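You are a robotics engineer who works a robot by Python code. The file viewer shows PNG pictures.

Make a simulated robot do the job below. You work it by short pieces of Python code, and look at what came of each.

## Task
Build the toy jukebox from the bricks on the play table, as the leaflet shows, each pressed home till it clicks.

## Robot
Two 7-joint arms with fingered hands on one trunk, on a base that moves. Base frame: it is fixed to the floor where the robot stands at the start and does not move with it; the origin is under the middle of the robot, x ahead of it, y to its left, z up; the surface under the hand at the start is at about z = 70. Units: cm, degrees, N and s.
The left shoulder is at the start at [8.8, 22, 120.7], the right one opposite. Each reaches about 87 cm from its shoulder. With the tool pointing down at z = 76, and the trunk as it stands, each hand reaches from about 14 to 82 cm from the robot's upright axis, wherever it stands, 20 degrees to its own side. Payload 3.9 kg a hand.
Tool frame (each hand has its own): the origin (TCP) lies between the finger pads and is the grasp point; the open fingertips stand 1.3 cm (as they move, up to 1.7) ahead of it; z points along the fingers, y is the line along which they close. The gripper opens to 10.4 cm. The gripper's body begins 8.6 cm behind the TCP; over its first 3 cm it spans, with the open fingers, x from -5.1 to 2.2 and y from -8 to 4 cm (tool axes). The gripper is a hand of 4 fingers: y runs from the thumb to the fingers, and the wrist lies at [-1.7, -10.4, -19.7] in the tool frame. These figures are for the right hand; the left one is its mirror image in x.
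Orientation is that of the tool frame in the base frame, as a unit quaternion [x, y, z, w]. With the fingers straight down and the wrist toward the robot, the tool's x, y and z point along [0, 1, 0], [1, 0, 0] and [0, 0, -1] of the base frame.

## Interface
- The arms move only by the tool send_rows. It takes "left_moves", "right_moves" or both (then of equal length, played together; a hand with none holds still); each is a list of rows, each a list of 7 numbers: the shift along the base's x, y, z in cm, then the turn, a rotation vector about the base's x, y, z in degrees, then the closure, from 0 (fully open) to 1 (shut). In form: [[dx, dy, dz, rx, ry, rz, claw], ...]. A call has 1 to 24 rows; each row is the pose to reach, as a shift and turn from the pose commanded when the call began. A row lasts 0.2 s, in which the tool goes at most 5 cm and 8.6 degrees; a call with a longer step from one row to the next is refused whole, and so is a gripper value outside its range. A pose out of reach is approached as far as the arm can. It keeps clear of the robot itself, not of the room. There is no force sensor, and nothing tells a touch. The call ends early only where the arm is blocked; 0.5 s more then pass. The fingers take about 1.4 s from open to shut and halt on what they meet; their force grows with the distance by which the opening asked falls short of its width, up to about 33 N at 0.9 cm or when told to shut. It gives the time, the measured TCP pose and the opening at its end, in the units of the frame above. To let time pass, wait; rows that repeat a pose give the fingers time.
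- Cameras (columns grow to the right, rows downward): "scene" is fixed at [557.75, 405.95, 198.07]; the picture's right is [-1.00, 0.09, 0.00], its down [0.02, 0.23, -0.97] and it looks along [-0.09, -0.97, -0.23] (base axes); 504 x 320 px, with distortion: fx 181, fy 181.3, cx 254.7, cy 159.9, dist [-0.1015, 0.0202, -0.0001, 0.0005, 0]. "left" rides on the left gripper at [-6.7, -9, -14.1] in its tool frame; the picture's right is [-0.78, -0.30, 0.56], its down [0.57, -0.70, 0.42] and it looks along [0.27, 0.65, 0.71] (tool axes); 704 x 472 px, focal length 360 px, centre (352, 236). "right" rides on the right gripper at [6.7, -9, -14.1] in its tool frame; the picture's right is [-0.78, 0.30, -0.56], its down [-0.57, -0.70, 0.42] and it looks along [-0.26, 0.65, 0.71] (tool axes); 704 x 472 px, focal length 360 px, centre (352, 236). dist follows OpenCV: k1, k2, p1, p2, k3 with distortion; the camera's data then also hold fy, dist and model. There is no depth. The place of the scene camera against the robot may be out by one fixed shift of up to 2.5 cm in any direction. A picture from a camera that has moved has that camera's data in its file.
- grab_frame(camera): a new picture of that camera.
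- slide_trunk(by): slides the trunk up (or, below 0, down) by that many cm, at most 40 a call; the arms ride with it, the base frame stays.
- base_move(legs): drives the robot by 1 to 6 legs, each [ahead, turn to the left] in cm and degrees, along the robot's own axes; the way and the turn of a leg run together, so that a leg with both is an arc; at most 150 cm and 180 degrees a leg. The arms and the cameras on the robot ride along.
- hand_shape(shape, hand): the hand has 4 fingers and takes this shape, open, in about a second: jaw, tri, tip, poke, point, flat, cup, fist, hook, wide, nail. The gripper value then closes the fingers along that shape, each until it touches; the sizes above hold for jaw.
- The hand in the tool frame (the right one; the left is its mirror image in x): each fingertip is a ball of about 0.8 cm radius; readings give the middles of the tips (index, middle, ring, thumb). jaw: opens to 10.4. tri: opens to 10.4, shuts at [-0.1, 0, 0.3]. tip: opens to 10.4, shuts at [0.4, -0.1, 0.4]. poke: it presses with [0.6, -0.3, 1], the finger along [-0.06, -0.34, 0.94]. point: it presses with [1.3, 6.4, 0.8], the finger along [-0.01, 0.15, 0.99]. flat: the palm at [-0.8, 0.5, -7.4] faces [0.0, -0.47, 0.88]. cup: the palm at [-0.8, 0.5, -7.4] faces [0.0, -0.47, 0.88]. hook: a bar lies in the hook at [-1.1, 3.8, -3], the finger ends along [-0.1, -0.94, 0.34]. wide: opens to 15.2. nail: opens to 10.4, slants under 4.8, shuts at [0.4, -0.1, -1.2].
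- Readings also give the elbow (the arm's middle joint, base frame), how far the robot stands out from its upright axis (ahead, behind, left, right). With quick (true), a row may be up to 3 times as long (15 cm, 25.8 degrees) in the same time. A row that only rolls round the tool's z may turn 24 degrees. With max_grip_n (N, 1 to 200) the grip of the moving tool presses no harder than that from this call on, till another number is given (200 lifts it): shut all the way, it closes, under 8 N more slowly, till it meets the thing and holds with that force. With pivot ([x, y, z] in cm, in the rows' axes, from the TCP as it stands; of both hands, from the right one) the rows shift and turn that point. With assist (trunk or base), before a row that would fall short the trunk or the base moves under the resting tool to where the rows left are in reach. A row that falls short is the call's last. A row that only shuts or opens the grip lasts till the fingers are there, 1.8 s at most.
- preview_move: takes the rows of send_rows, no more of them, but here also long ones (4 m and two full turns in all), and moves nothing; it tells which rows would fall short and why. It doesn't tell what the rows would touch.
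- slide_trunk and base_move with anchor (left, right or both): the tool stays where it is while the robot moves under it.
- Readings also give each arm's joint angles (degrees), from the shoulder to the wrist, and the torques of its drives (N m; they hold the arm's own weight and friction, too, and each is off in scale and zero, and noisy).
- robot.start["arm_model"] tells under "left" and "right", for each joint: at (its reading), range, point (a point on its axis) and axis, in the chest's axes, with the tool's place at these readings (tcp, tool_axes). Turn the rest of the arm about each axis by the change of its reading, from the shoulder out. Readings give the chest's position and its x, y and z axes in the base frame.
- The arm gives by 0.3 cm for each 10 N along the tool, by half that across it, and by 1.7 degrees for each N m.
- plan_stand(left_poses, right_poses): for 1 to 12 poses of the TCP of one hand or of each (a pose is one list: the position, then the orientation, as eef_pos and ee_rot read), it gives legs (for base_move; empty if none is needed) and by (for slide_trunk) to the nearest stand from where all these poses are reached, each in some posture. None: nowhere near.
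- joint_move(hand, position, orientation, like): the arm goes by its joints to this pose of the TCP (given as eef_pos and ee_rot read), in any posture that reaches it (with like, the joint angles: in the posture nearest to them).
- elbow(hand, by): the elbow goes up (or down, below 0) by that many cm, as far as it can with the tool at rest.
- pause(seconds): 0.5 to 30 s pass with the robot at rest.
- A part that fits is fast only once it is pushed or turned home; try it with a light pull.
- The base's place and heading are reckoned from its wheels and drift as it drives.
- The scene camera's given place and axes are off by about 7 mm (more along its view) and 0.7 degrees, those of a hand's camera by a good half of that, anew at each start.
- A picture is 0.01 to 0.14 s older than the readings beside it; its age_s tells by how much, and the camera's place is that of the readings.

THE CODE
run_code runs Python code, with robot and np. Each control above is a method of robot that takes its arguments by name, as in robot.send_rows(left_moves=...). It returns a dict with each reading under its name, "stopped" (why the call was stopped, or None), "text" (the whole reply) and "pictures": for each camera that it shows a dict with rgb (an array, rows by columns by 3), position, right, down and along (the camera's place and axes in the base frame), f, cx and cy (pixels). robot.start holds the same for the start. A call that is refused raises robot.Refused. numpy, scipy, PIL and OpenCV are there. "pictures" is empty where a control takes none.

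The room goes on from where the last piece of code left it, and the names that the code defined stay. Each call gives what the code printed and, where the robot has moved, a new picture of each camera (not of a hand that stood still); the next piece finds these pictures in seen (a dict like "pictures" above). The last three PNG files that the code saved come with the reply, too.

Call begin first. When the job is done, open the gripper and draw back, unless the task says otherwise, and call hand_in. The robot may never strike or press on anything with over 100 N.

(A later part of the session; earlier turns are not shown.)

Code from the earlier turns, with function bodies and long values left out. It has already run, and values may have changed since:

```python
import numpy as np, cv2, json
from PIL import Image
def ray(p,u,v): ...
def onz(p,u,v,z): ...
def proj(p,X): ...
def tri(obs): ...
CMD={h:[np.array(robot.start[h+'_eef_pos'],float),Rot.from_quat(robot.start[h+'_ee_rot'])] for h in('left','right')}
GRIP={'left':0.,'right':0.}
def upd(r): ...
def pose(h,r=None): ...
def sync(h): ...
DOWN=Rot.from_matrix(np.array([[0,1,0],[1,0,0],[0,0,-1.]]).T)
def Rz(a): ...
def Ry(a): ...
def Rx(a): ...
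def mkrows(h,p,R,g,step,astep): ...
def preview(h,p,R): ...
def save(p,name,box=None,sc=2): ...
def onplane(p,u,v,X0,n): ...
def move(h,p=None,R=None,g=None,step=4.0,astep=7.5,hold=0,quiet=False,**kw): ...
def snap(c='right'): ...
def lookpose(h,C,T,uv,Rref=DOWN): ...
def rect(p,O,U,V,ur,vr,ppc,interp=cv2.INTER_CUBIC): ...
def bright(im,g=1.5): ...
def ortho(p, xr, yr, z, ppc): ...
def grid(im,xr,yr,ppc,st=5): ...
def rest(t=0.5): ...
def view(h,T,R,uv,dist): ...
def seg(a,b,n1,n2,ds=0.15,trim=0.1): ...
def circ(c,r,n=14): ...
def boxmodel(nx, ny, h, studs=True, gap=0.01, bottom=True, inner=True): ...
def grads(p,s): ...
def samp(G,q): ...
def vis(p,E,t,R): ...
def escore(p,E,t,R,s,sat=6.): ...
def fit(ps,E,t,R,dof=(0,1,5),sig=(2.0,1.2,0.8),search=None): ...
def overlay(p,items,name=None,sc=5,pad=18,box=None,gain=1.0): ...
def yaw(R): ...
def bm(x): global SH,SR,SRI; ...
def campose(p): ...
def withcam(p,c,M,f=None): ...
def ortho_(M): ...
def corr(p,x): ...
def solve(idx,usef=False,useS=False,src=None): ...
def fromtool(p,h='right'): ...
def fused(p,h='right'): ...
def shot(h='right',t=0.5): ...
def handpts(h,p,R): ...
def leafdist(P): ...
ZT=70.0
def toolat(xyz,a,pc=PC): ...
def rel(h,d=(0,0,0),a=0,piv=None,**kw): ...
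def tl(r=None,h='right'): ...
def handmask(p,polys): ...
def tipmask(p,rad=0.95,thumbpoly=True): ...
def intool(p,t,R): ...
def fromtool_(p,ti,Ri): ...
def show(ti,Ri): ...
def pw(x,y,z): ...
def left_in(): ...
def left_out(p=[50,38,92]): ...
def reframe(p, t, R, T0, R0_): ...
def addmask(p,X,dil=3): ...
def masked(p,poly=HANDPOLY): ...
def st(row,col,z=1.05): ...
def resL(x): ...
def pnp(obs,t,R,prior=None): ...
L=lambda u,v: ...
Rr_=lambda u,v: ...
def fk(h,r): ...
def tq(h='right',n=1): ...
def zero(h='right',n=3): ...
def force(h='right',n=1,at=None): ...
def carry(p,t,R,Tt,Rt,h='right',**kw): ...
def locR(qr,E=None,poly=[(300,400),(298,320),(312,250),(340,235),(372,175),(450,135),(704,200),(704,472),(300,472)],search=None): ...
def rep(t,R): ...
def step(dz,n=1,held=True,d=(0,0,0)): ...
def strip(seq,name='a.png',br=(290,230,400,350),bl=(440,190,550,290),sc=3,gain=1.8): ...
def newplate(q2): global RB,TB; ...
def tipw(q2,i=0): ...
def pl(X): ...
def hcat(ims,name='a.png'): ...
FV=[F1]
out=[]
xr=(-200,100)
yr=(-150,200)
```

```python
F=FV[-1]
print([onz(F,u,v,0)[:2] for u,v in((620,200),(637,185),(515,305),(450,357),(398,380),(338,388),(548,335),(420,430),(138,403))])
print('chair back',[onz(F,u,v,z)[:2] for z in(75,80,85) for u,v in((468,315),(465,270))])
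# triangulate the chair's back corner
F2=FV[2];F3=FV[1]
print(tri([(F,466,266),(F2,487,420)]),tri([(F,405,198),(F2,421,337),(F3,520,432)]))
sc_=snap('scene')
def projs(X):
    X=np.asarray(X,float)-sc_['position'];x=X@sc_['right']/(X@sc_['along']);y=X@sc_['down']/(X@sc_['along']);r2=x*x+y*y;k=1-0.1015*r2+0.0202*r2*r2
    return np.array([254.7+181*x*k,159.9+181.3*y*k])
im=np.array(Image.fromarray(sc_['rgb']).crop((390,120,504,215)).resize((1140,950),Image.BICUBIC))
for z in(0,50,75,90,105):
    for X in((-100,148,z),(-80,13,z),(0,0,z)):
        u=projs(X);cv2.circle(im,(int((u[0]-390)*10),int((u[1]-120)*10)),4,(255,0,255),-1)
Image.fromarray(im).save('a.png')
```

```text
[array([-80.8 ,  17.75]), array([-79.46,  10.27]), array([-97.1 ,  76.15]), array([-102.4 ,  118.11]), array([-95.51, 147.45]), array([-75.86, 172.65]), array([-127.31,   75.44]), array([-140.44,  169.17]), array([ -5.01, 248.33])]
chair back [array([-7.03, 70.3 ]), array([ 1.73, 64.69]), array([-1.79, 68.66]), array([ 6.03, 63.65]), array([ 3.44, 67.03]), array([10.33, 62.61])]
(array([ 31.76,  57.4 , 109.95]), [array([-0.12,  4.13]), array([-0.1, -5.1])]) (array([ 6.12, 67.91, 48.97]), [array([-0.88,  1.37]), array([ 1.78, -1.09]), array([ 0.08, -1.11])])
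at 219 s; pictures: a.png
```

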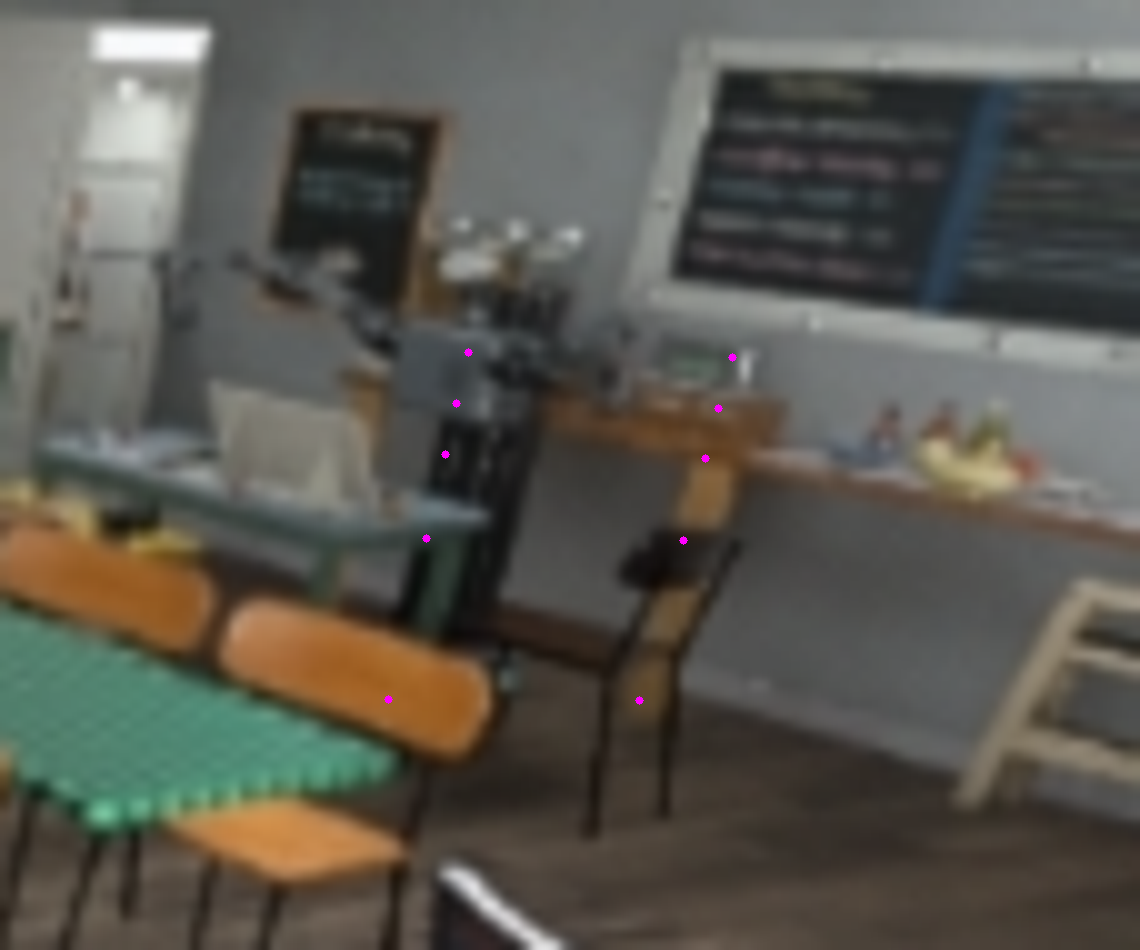

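```python
move('left',[44,45,100],Ry(15)*DOWN)
move('left',[42,18,88],Rz(-20)*Ry(10)*DOWN)
move('right',[42,-18,88],Rz(20)*Ry(10)*DOWN)
r=upd(robot.slide_trunk(by=25));sync('left');sync('right');print(r['text'])
```

```text
left at [43.99 45.02 99.8 ] err [-0.01  0.02 -0.2 ] rot err [0.12 0.19 0.31] open 0.0 t 221.1
left at [41.88 18.06 87.9 ] err [-0.12  0.06 -0.1 ] rot err [0.05 0.28 0.38] open 0.0 t 223.3
['right hand out of reach, approached as far as the arm can: row 11 (row 11: joint 2, 7 at its end (1 is at the shoulder); short by 4.1 cm and 4.0 degrees)']
STOPPED None at [ 41.66 -22.03  89.11]
time: 229.5
left_eef_pos: [42.05, 18.12, 112.82]
left_ee_rot: [0.814, 0.574, -0.053, -0.072]
left_opening: 0.0
left_shape: fist
left_fingertips: [[-0.78, -0.46, -5.49], [1.08, -0.67, -5.65], [2.97, -1.07, -6.1], [-2.02, 1.62, -1.75]]
left_joint angles: [-66.1, 120.3, 62.8, 143.8, 73.6, -50.5, 56.7]
left_joint torques: [5.58, -0.55, 4.24, -0.94, -0.69, 0.13, -0.12]
left_elbow: [14.05, 47.59, 144.25]
right_eef_pos: [41.82, -21.98, 114.02]
right_ee_rot: [0.57, 0.813, -0.081, -0.085]
right_opening: 0.01
right_shape: poke
right_fingertips: [[0.75, 0.04, 0.34], [-0.95, -0.36, -4.58], [-2.99, -0.72, -5.37], [0.74, -0.29, -3.98]]
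right_joint angles: [-8.3, 146.7, -6.5, 127.5, -36.5, 24.9, 172.2]
right_joint torques: [8.5, 4.88, 4.36, -4.56, 0.87, -0.39, 0.01]
right_elbow: [12.13, -38.69, 156.0]
trunk travel left (down, up): [-78.0, 16.0]
robot x, y, heading: [0.4, -0.06, -0.0]
stands out: [48.6, 23.5, 55.1, 45.9]
chest position: [0.0, -0.02, 132.53]
chest axes: [[1.0, 0.0, -0.0002], [0.0, 1.0, 0.0], [0.0002, 0.0, 1.0]]
at 230 s; pictures: scene, right, left
```

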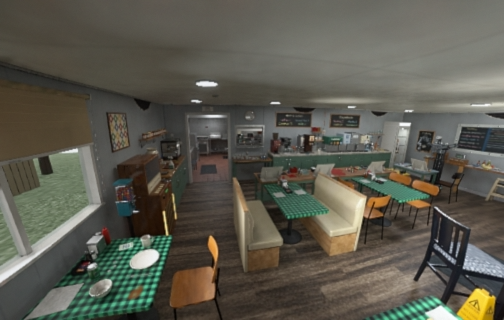

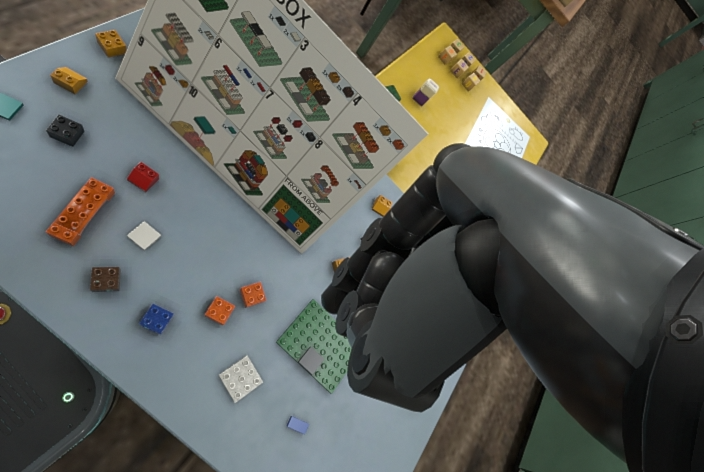

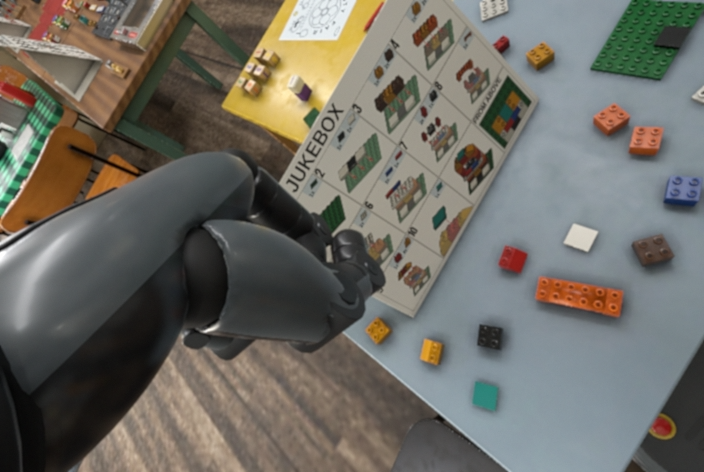

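```python
def drive(legs,**kw):
    r=upd(robot.base_move(legs=legs,**kw));sync('left');sync('right');print(r['stopped'],r['robot x, y, heading'],r['stands out'],r['time']);return r
drive([[-37,0],[0,95]])
FL=shot('left');FR=shot('right',0)
xr=(-150,120);yr=(-20,220)
hcat([grid(ortho(F,xr,yr,0,3),xr,yr,3,25) for F in(FL,FR)])
```

```text
None [-36.49, -0.18, 92.6] [48.6, 23.6, 55.1, 45.9] 236.1
at 237 s; pictures: scene, right, left, a.png
```

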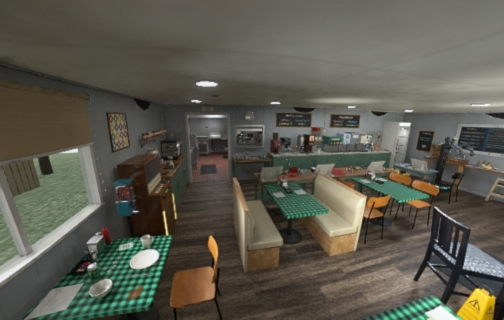

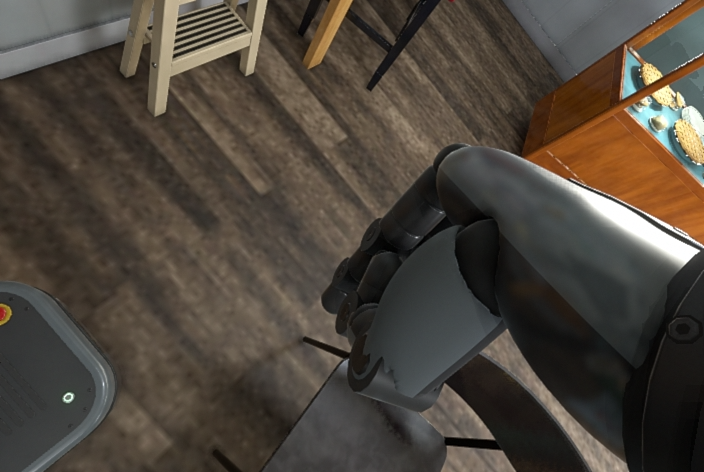

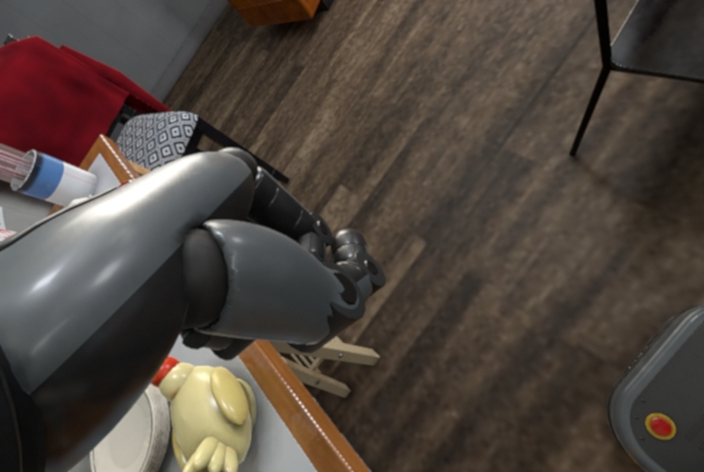

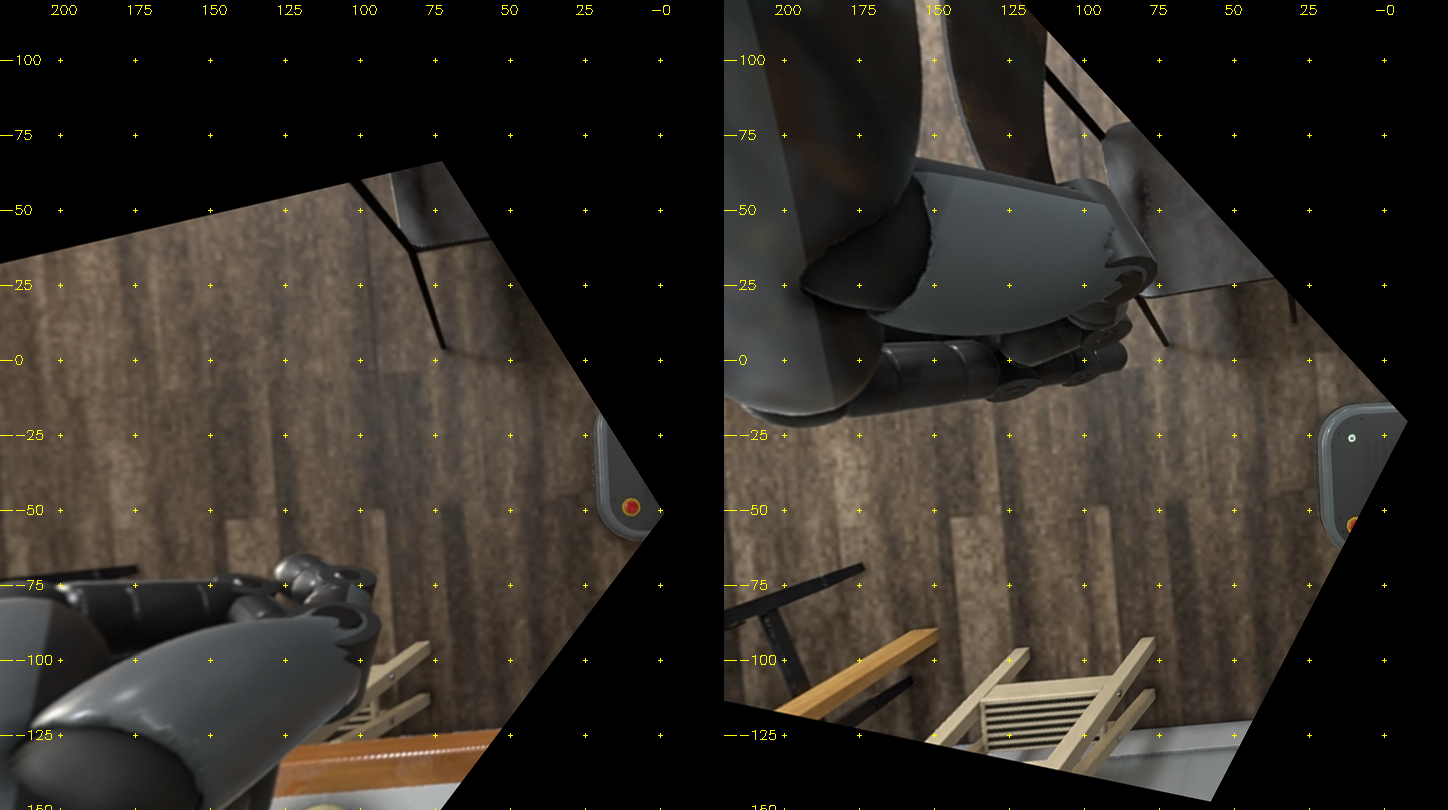

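```python
drive([[88,0],[66,-92]])
FL=shot('left');FR=shot('right',0)
xr=(-30,240);yr=(-20,260)
hcat([grid(ortho(F,xr,yr,0,2.6),xr,yr,2.6,25) for F in(FL,FR)])
```

```text
None [1.41, 129.52, 1.7] [48.6, 24.2, 55.1, 45.8] 245.6
at 246 s; pictures: scene, right, left, a.png
```

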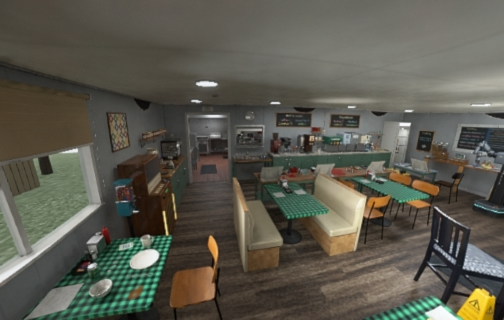

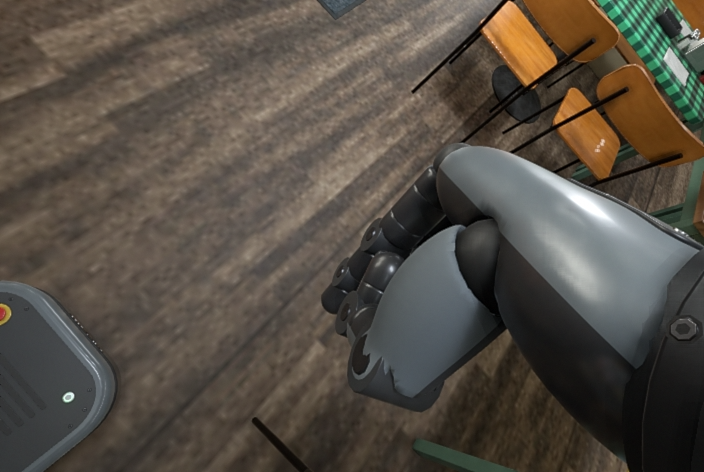

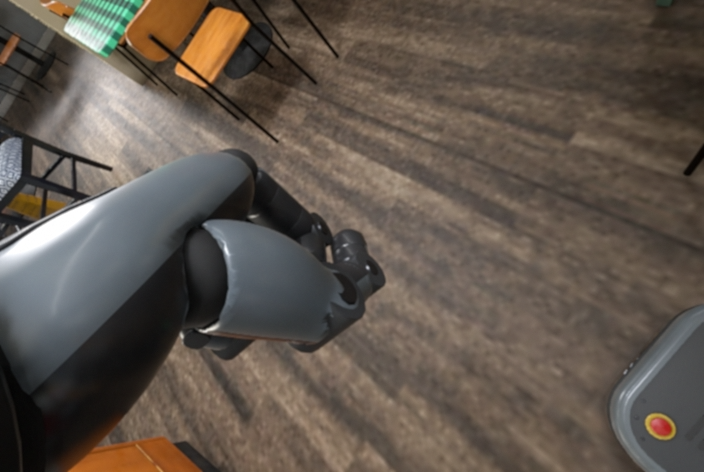

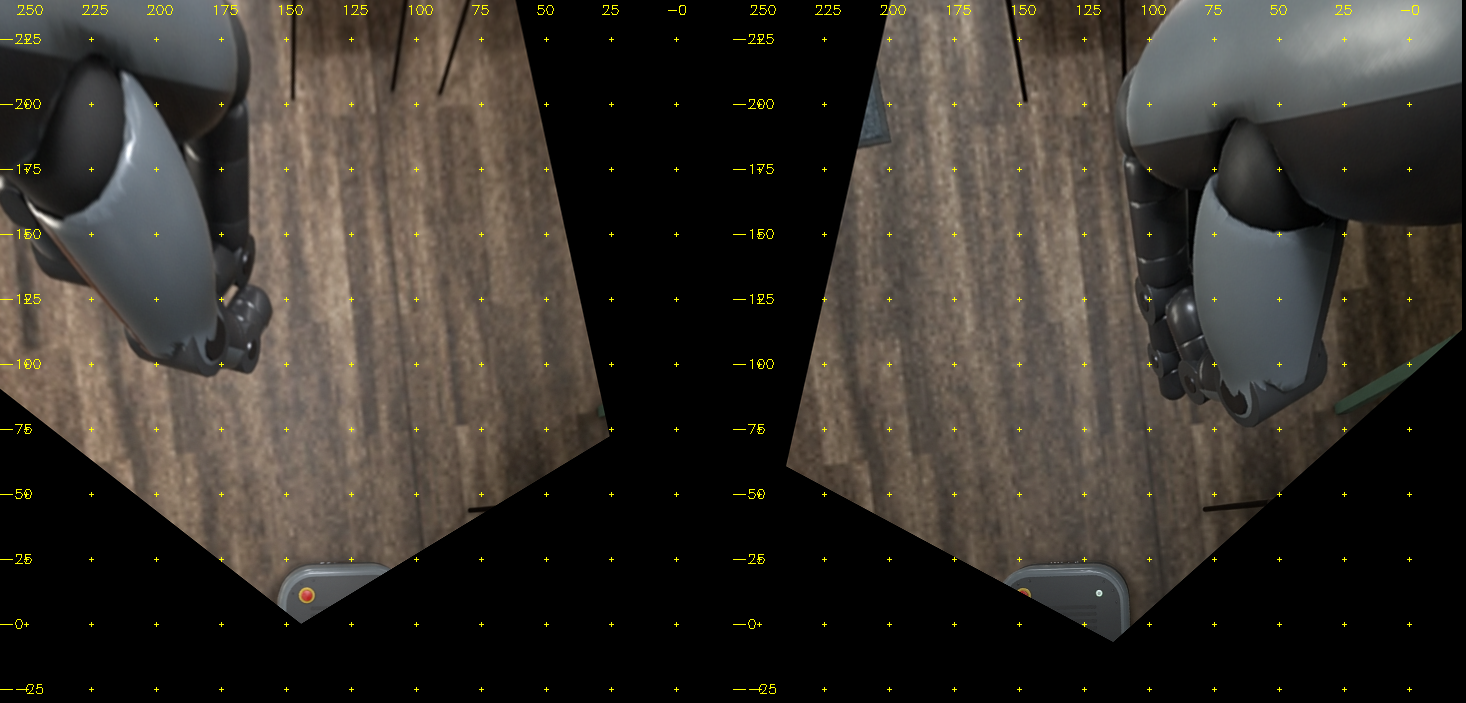

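```python
drive([[82,0],[0,-87],[35,0]])
FL=shot('left');FR=shot('right',0)
xr=(20,150);yr=(-30,100)
hcat([grid(ortho(F,xr,yr,70,5.5),xr,yr,5.5,10) for F in(FL,FR)])
```

```text
None [84.0, 96.1, -85.5] [48.6, 24.0, 55.1, 45.8] 256.7
at 257 s; pictures: scene, right, left, a.png
```

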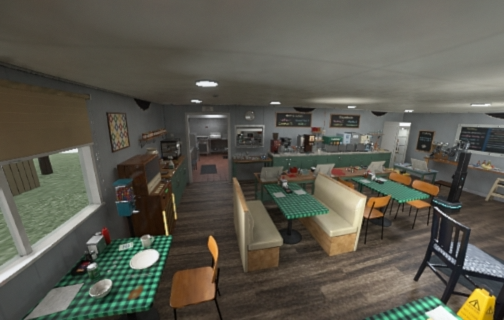

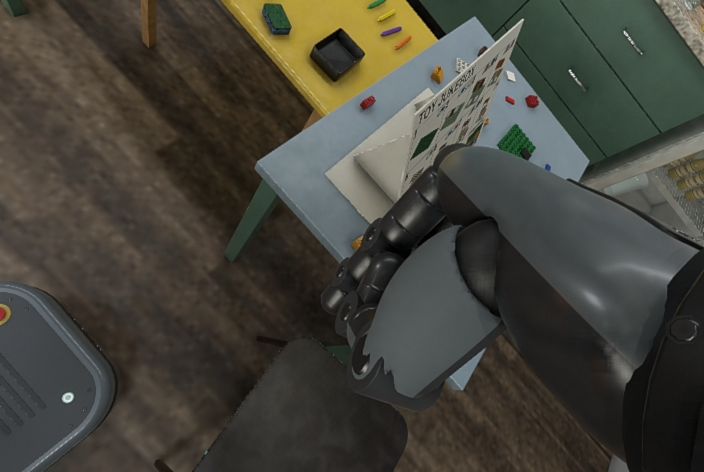

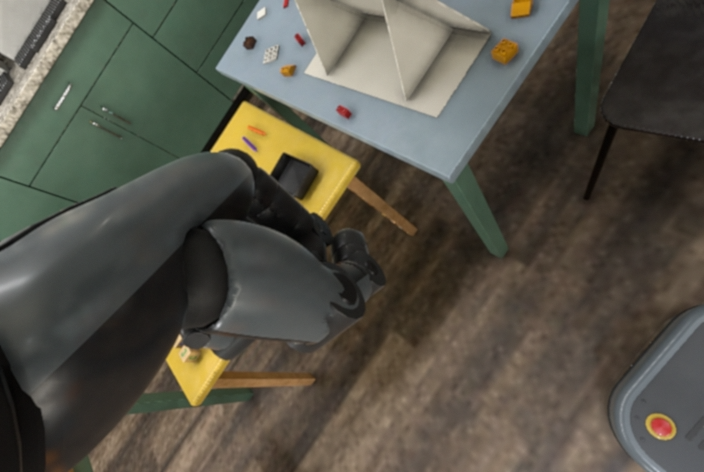

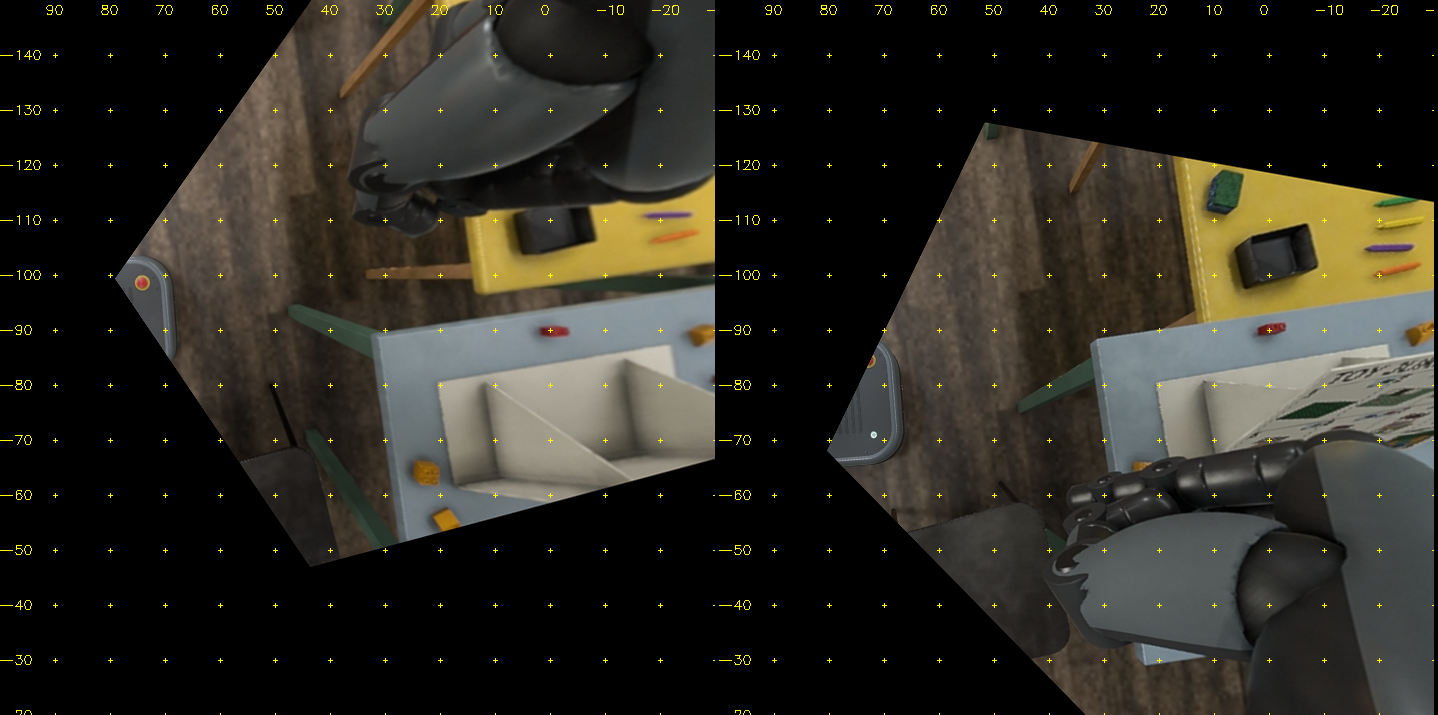

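```python
print('chair',onz(FL,586,198,0),onz(FL,604,110,47),'leg',onz(FL,500,256,0),onz(FR,231,261,0),'brick',tri([(FL,344,111),(FR,367,102)]))
drive([[34,0]])
print(robot.plan_stand(left_poses=[[90,-0.7,71.8]+list((Rz(-85)*DOWN).as_quat())]))
print(preview('left',[91,10,100],Rz(-85)*DOWN))
```

```text
chair [56.13 35.35  0.  ] [54.33 36.06 47.  ] leg [87.3  27.96  0.  ] [83.22 28.24  0.  ] brick (array([89.92,  1.22, 71.69]), [array([0.57, 0.4 ]), array([ 0.5, -0.5])])
None [86.67, 62.77, -85.5] [48.6, 23.5, 55.1, 45.8] 260.0
{'stopped': None, 'text': 'legs: [[7.5, 0.0]]\nby: -20.0', 'legs': [[7.5, 0.0]], 'by': -20.0, 'pictures': {}}
left hand would fall short: row 4, 5, 6, 7 (row 4: joint 1, 2 at its end (1 is at the shoulder); short by 3.3 cm and 3.0 degrees; another posture of the arm reaches the last pose; with assist the robot looks for a place from which the rows are in reach)
left fingertips at the last pose, as now bent (base frame): [[90.1, 10.3, 105.6], [92.0, 10.7, 105.7], [93.9, 11.1, 106.2], [89.0, 8.1, 101.9]]
at 260 s; pictures: scene, right, left
```

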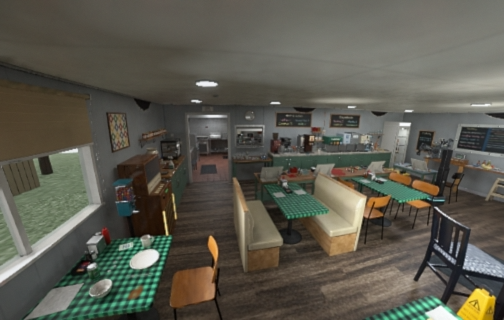

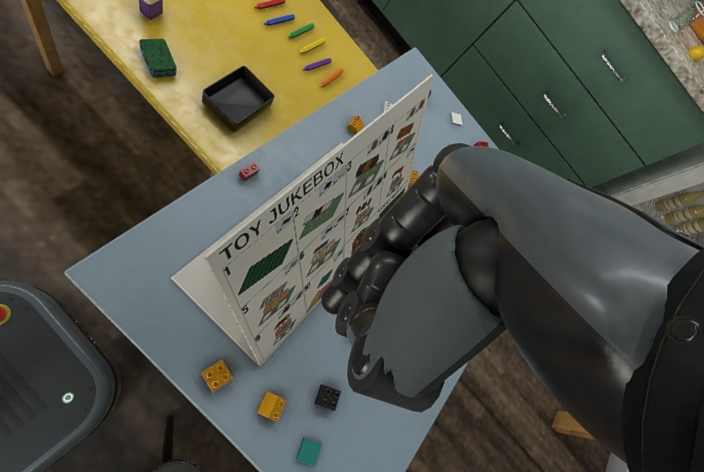

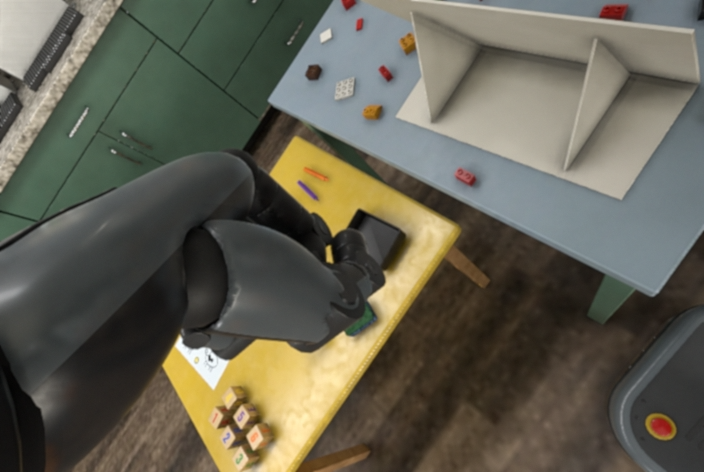

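```python
def jm(h,p,R,like):
    r=upd(robot.joint_move(hand=h,position=list(map(float,p)),orientation=list(map(float,R.as_quat())),like=like));sync(h)
    print(h,r['stopped'],r[h+'_eef_pos'],r[h+'_joint angles'],r[h+'_elbow']);return r
LIKE=[15,70,-20,115,55,-65,45]
jm('left',[106,8,114],Rz(-85)*DOWN,LIKE)
jm('right',[50,12,120],Rz(-95)*DOWN,LIKE)
```

```text
left None [105.96, 7.93, 113.94] [40.7, 56.7, -39.0, 126.5, 40.4, -88.9, 62.8] [131.5, 40.49, 122.33]
right None [49.91, 12.03, 120.12] [-9.3, 71.5, 23.6, 132.6, 61.0, -84.1, 39.6] [36.99, 52.05, 124.55]
at 267 s; pictures: scene, right, left
```

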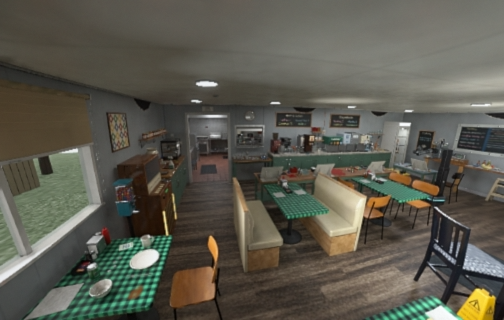

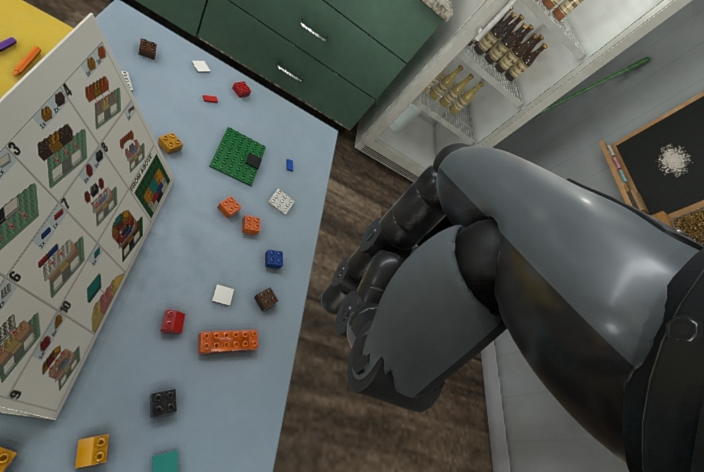

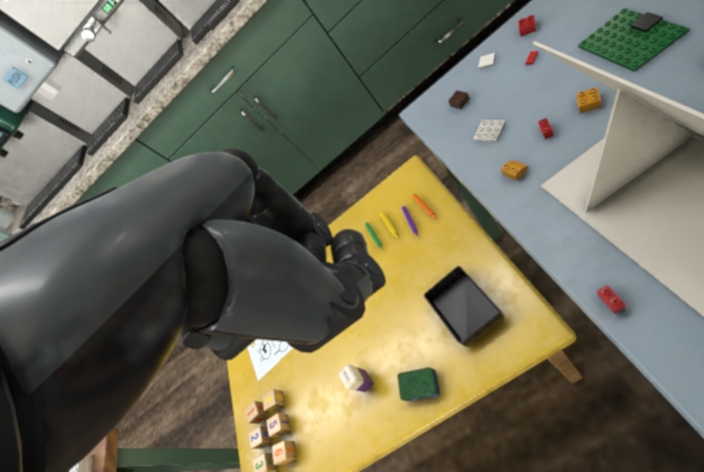

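```python
FL=shot('left');FR=shot('right',0)
print('TR',tri([(FL,535,44),(FR,92,14)]),'base corner',onz(FL,541,185,70),'brick',onz(FL,611,296,71.9),'BL',onz(FR,55,420,70),'BR',onz(FR,174,182,70))
r=upd(robot.slide_trunk(by=-20));sync('left');sync('right')
r=upd(robot.hand_shape(shape='tip',hand='left'));GRIP['left']=0;print(r['left_fingertips'])
PCL=np.array([-0.45,-0.07,0])
pp,RR=toolat([93,0.5,80],-88,PCL)
print(preview('left',pp,RR));print(preview('left',*toolat([90,0.5,71.5],-88,PCL)))
```

```text
TR (array([ 83.  , -21.09,  96.31]), [array([-0.68, -1.07]), array([-0.5 ,  1.06])]) base corner [ 87.28 -20.68  70.  ] brick [89.83  0.95 71.9 ] BL [61.3 17.8 70. ] BR [ 67.94 -23.47  70.  ]
[[-1.2, 5.26, 0.37], [1.07, -0.41, -4.63], [3.01, -0.72, -5.35], [-0.2, -5.71, 0.15]]
every row is in reach
left fingertips at the last pose, as now bent (base frame): [[92.4, -5.0, 79.6], [94.5, 0.9, 84.6], [96.4, 1.3, 85.5], [93.1, 6.3, 79.8]]
every row is in reach
left fingertips at the last pose, as now bent (base frame): [[89.4, -5.1, 71.2], [91.5, 0.9, 76.1], [93.4, 1.3, 77.0], [90.1, 6.4, 71.3]]
at 272 s; pictures: scene, right, left
```

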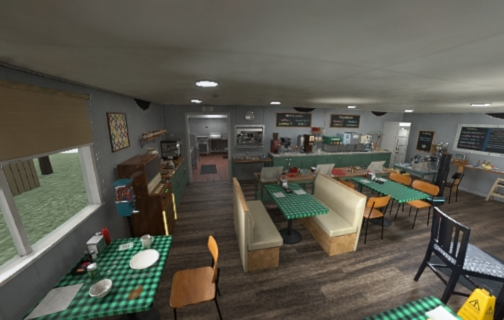

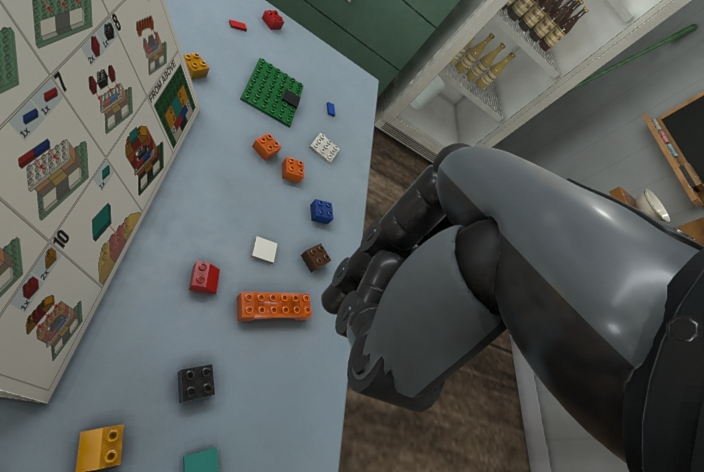

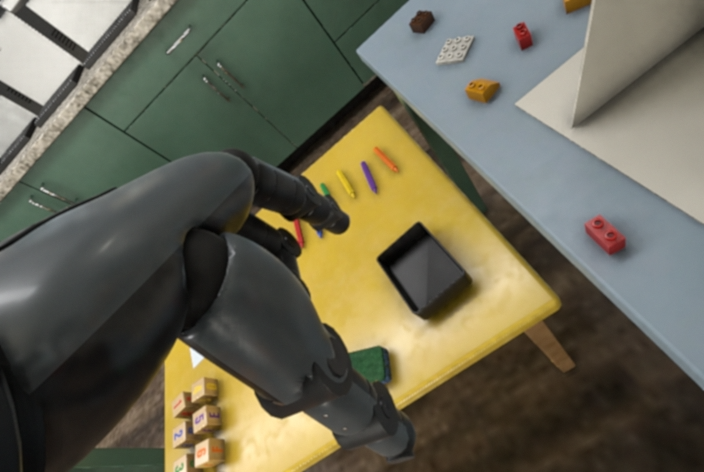

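```python
HB=1.92
M12=boxmodel(2,1,HB,gap=0.03)
move('left',*toolat([97,2,80],-82,PCL),g=0.45)
move('left',*toolat([92.5,1,77],-82,PCL),step=2)
q=shot('left')
t,R,s=fit(q,M12,[89.8,0.9,ZT],Rz(-85),search=(0.9,0.15,[-10,-5,0,5,10]),sig=(1.5,1.0));print(t,yaw(R),s)
overlay(q,[(M12,t,R)],'a.png',sc=6,gain=1.4)
```

```text
left at [97.27  1.89 79.82] err [-0.19 -0.1  -0.18] rot err [ 0.26 -0.44 -0.09] open 5.49 t 275.3
left at [92.7   0.92 76.87] err [-0.26 -0.07 -0.13] rot err [ 0.26 -0.44 -0.09] open 5.48 t 276.4
[89.62  0.99 70.  ] -85.53747940115484 1.6291328592759509
at 277 s; pictures: scene, left, a.png
```

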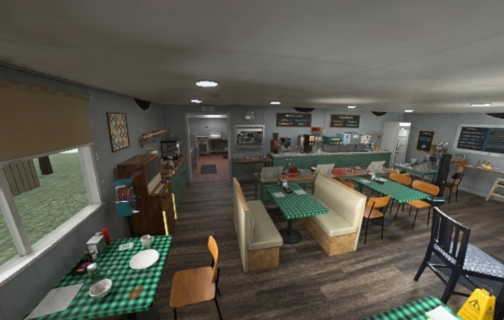

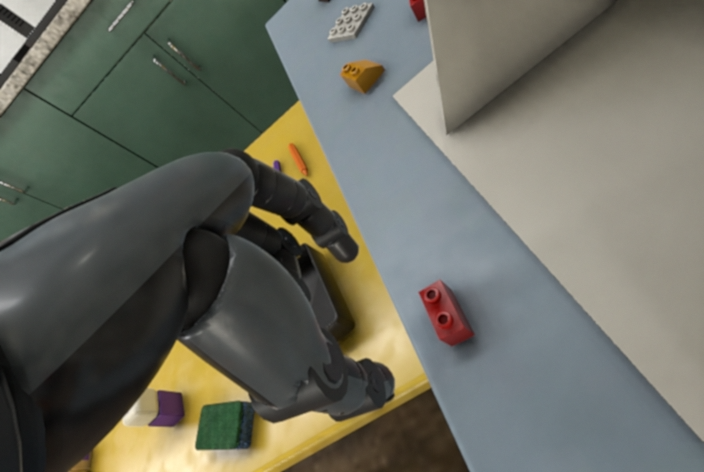

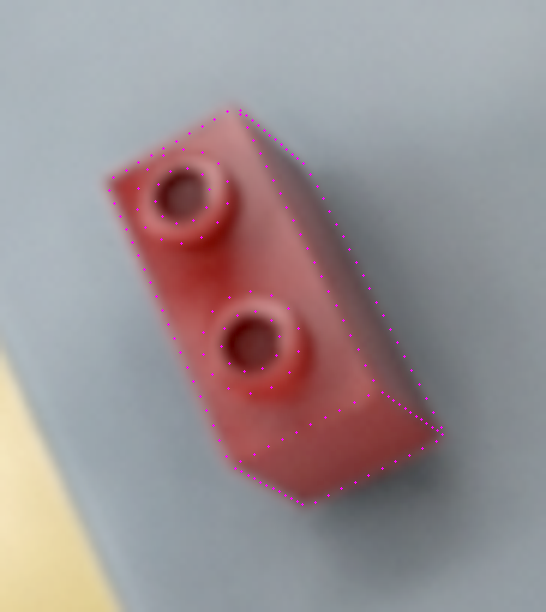

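```python
tt,Rt=q['ftool'];print([proj(q,tt+Rt.apply(q['tips'][i])) for i in(0,3)],q['tips'])
off=q['ftool'][0]-CMD['left'][0]
pp,RR=toolat([t[0],t[1],71.65],yaw(R)+9,PCL)
move('left',pp-off+[0,0,3],RR,step=2,quiet=True)
move('left',pp-off,RR,step=1.5)
q=shot('left')
t2,R2,s=fit(q,M12,t,R,search=(0.3,0.1,[0]),sig=(1.5,1.0));print(t2,yaw(R2),s,show(*intool(q,t2,R2)))
im=overlay(q,[(M12,t2,R2)],sc=5,box=(300,210,420,400),gain=1.6)
tt,Rt=q['ftool']
for i in(0,3):
    u=proj(q,tt+Rt.apply(q['tips'][i]));cv2.circle(im,(int((u[0]-300)*5),int((u[1]-210)*5)),4,(0,255,0),-1)
hcat([im])
```

```text
[array([347.55, 250.33]), array([374.92, 379.85])] [[-1.03, 3.5, 0.43], [1.07, -0.23, -4.55], [3.01, -0.72, -5.35], [0.02, -3.68, 0.34]]
left at [90.39  0.7  71.86] err [ 0.13 -0.24  0.09] rot err [ 0.27 -0.31 -0.14] open 5.48 t 278.5
[89.74  0.85 70.  ] -85.5964285072237 1.6380719383085163 pos [-0.49 -0.21  1.85] rot(hand axes fwd,left,up) [-0.27 -0.11 -8.96]
at 279 s; pictures: scene, left, a.png
```

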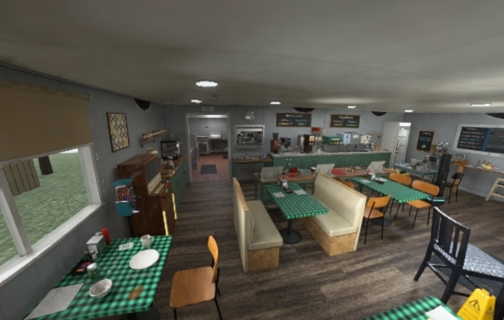

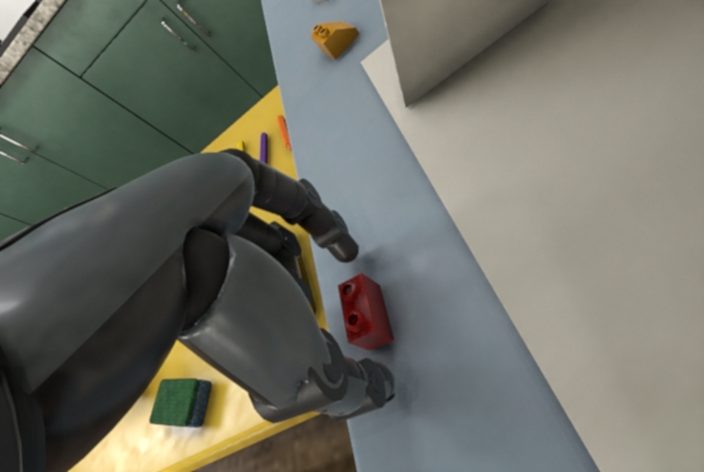

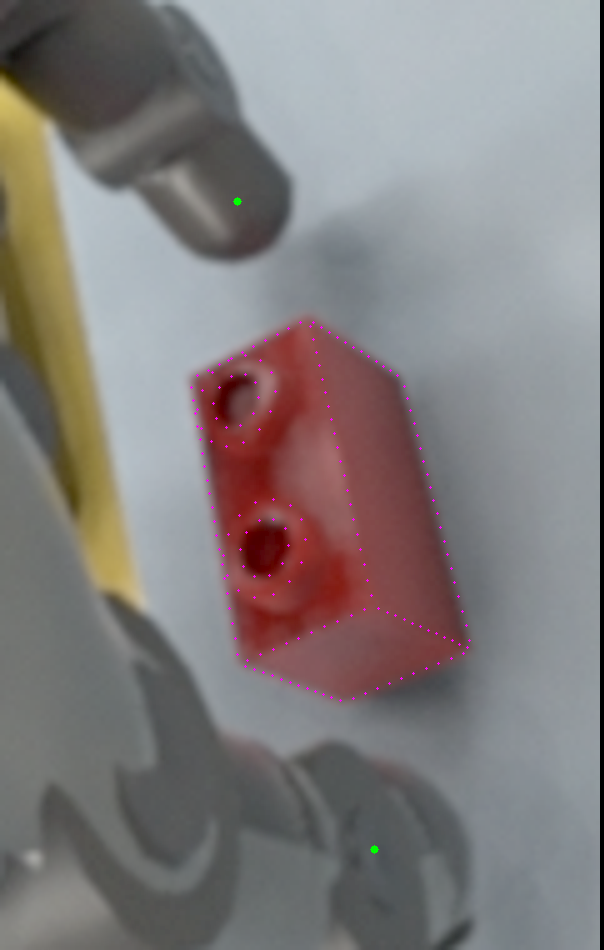

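```python
rel('left',Rt.apply([0,-0.1,0])+[0,0,-0.25],quiet=True)
move('left',g=0.62,hold=3,quiet=True)
move('left',g=1.0,max_grip_n=10,quiet=True);print(tl(h='left'))
rest(1.0);print(tl(h='left'));rest(0.5);print(tl(h='left'))
rel('left',[0,0,3],step=1,quiet=True);q=shot('left');print(tl(h='left'))
t3,R3,s=fit(q,M12,*fromtool_(q,np.array([-0.47,-0.1,1.6]),DOWN.inv()*Rz(-9)),dof=range(6),sig=(2,1.5,1.0));print(show(*intool(q,t3,R3)),s)
overlay(q,[(M12,t3,R3)],'a.png',sc=5,box=(300,230,420,400),gain=1.6)
```

```text
z 71.50 cmd 71.52 op 2.92 idx [-0.96, 2.22, 0.33] th [0.14, -2.05, 0.25] tq [10.73, 0.82, 3.7, 3.88, -0.86, -0.13, -0.01]
z 71.52 cmd 71.52 op 2.75 idx [-0.96, 2.22, 0.33] th [0.07, -2.03, 0.26] tq [10.16, 0.77, 3.77, 3.83, -0.88, -0.07, 0.01]
z 71.52 cmd 71.52 op 2.80 idx [-0.96, 2.22, 0.33] th [0.07, -2.1, 0.23] tq [10.51, 1.35, 3.56, 4.16, -0.83, -0.13, -0.05]
z 74.51 cmd 74.52 op 2.81 idx [-0.96, 2.22, 0.33] th [0.04, -2.16, 0.2] tq [10.94, 0.36, 4.28, 3.99, -0.97, -0.02, -0.02]
pos [-0.44  0.16  1.7 ] rot(hand axes fwd,left,up) [ -0.06   0.01 -11.72] 1.6098913445371723
at 286 s; pictures: scene, left, a.png
```

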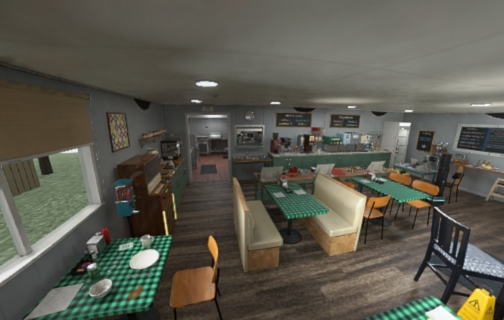

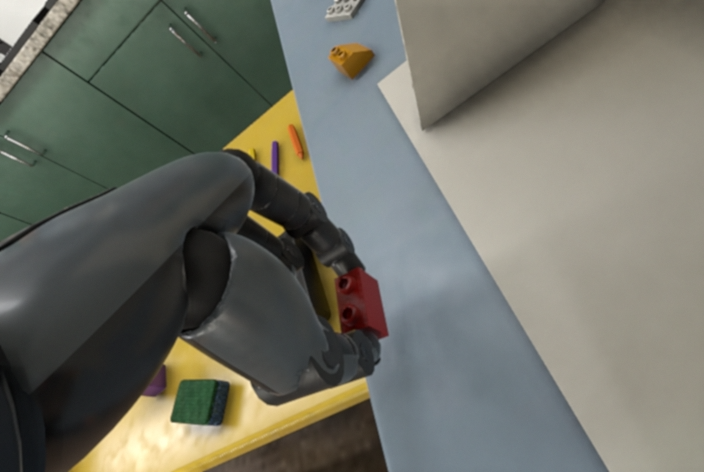

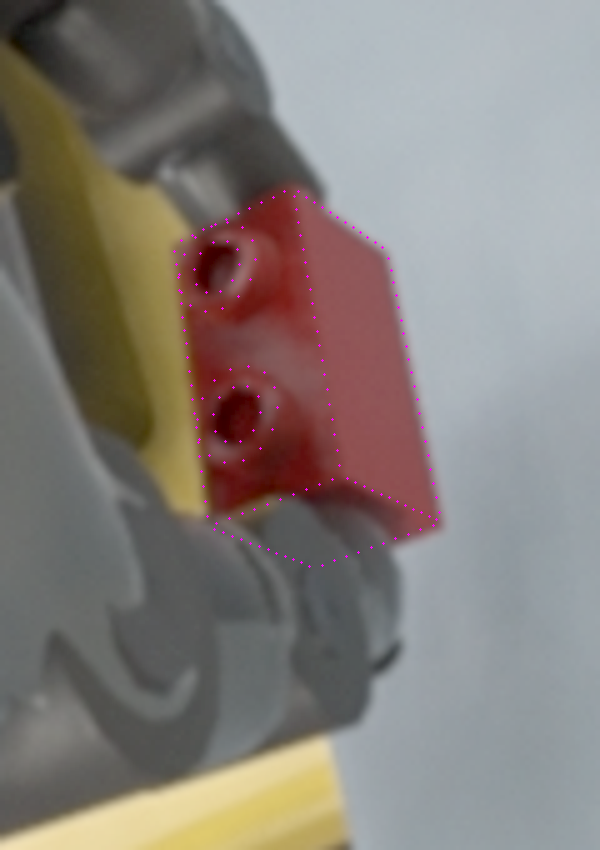

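```python
HELDL=intool(q,t3,R3)
rel('left',[6,2,4],step=2,quiet=True)
move('left',[104,15,92],Rz(-90)*DOWN,step=3)
r=upd(robot.slide_trunk(by=20));sync('left');sync('right')
move('right',[62,14,116],Rz(-80)*DOWN)
drive([[-68,0],[0,-94],[70,0]])
FL=shot('left');FR=shot('right',0);print(tl(h='left'))
xr=(-140,60);yr=(20,220)
hcat([grid(ortho(F,xr,yr,0,3.4),xr,yr,3.4,25) for F in(FL,FR)])
```

```text
left at [104.08  15.22  92.04] err [0.08 0.22 0.04] rot err [ 0.11 -0.57 -0.  ] open 2.65 t 288.8
right at [ 61.99  14.04 115.95] err [-0.01  0.04 -0.05] rot err [0.33 0.14 0.33] open 0.01 t 293.6
None [9.45, 128.28, -178.4] [53.3, 24.4, 52.4, 57.9] 305.0
z 112.06 cmd 112.09 op 2.81 idx [-0.93, 2.05, 0.36] th [0.0, -2.16, 0.26] tq [7.57, 6.66, 4.01, 2.63, -0.95, 0.07, -0.03]
at 306 s; pictures: scene, right, left, a.png
```

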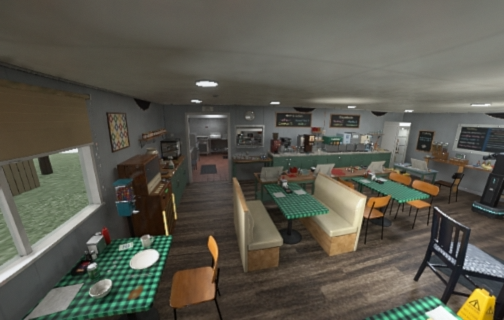

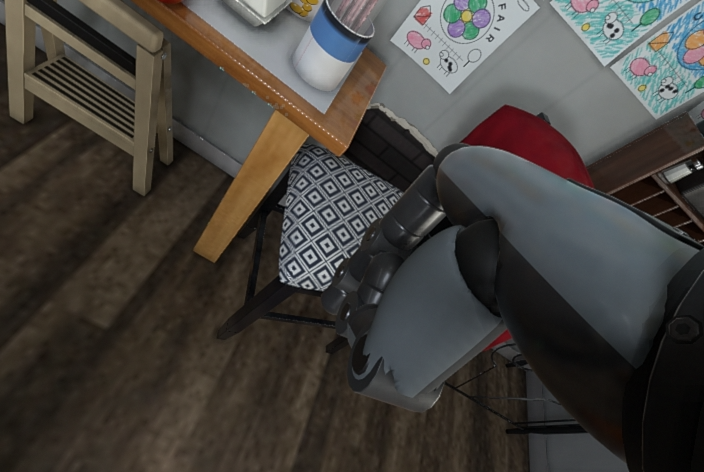

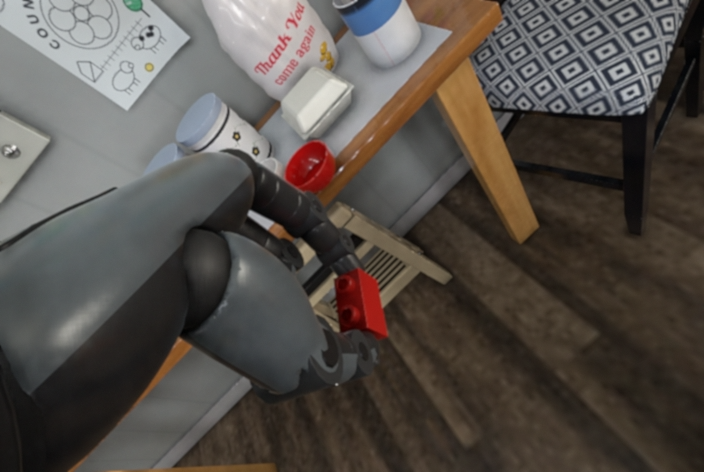

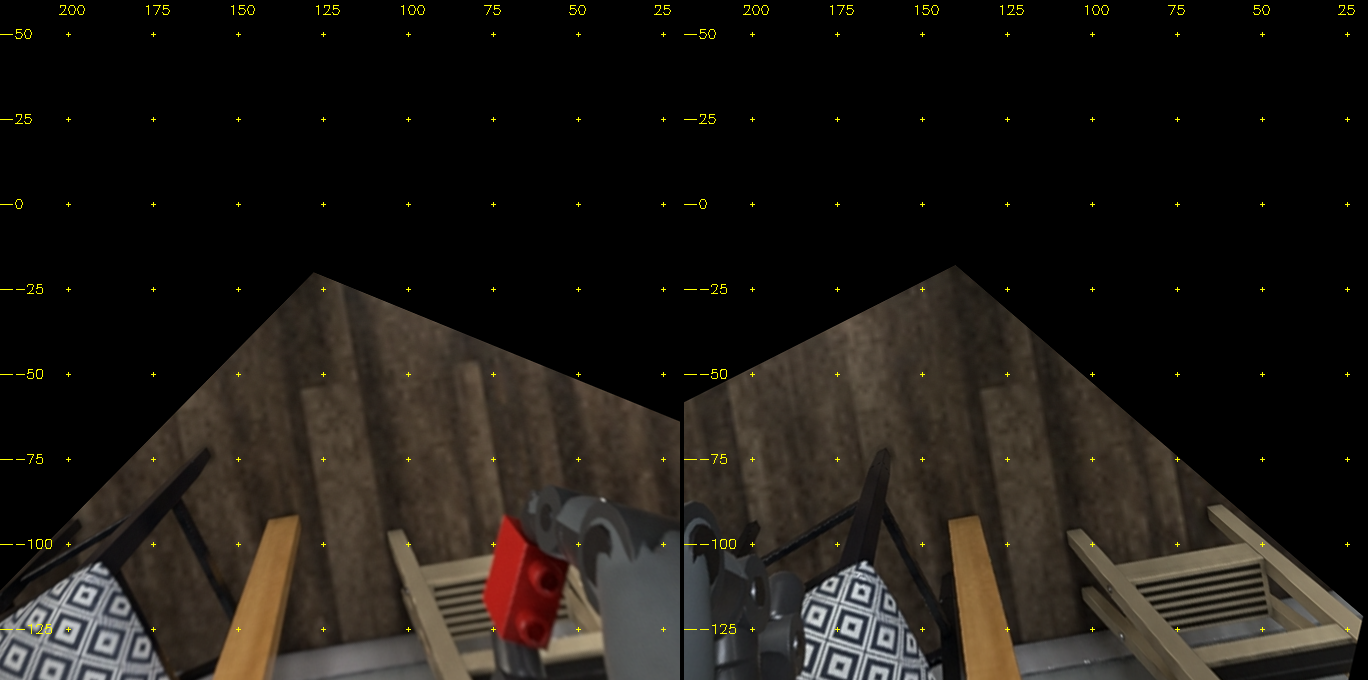

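```python
r=upd(robot.slide_trunk(by=14));sync('left');sync('right')
r=upd(robot.elbow(hand='right',by=-10));print(r['right_elbow'],r['stands out'],r['right_eef_pos'],r['left_eef_pos'])
drive([[3,0],[77,98]])
FL=shot('left');FR=shot('right',0);print(tl(h='left'))
xr=(-130,70);yr=(-110,90)
hcat([grid(ortho(F,xr,yr,0,3.4),xr,yr,3.4,25) for F in(FL,FR)])
```

```text
[-3.68, 173.45, 129.41] [53.5, 24.4, 52.4, 53.5] [-37.91, 154.95, 130.06] [-38.81, 113.04, 126.06]
None [-37.22, 76.31, -83.3] [53.5, 24.2, 52.4, 53.6] 314.5
z 125.99 cmd 125.98 op 2.81 idx [-0.93, 2.05, 0.36] th [0.0, -2.16, 0.26] tq [7.45, 6.66, 3.89, 2.64, -0.89, 0.11, -0.01]
at 315 s; pictures: scene, right, left, a.png
```

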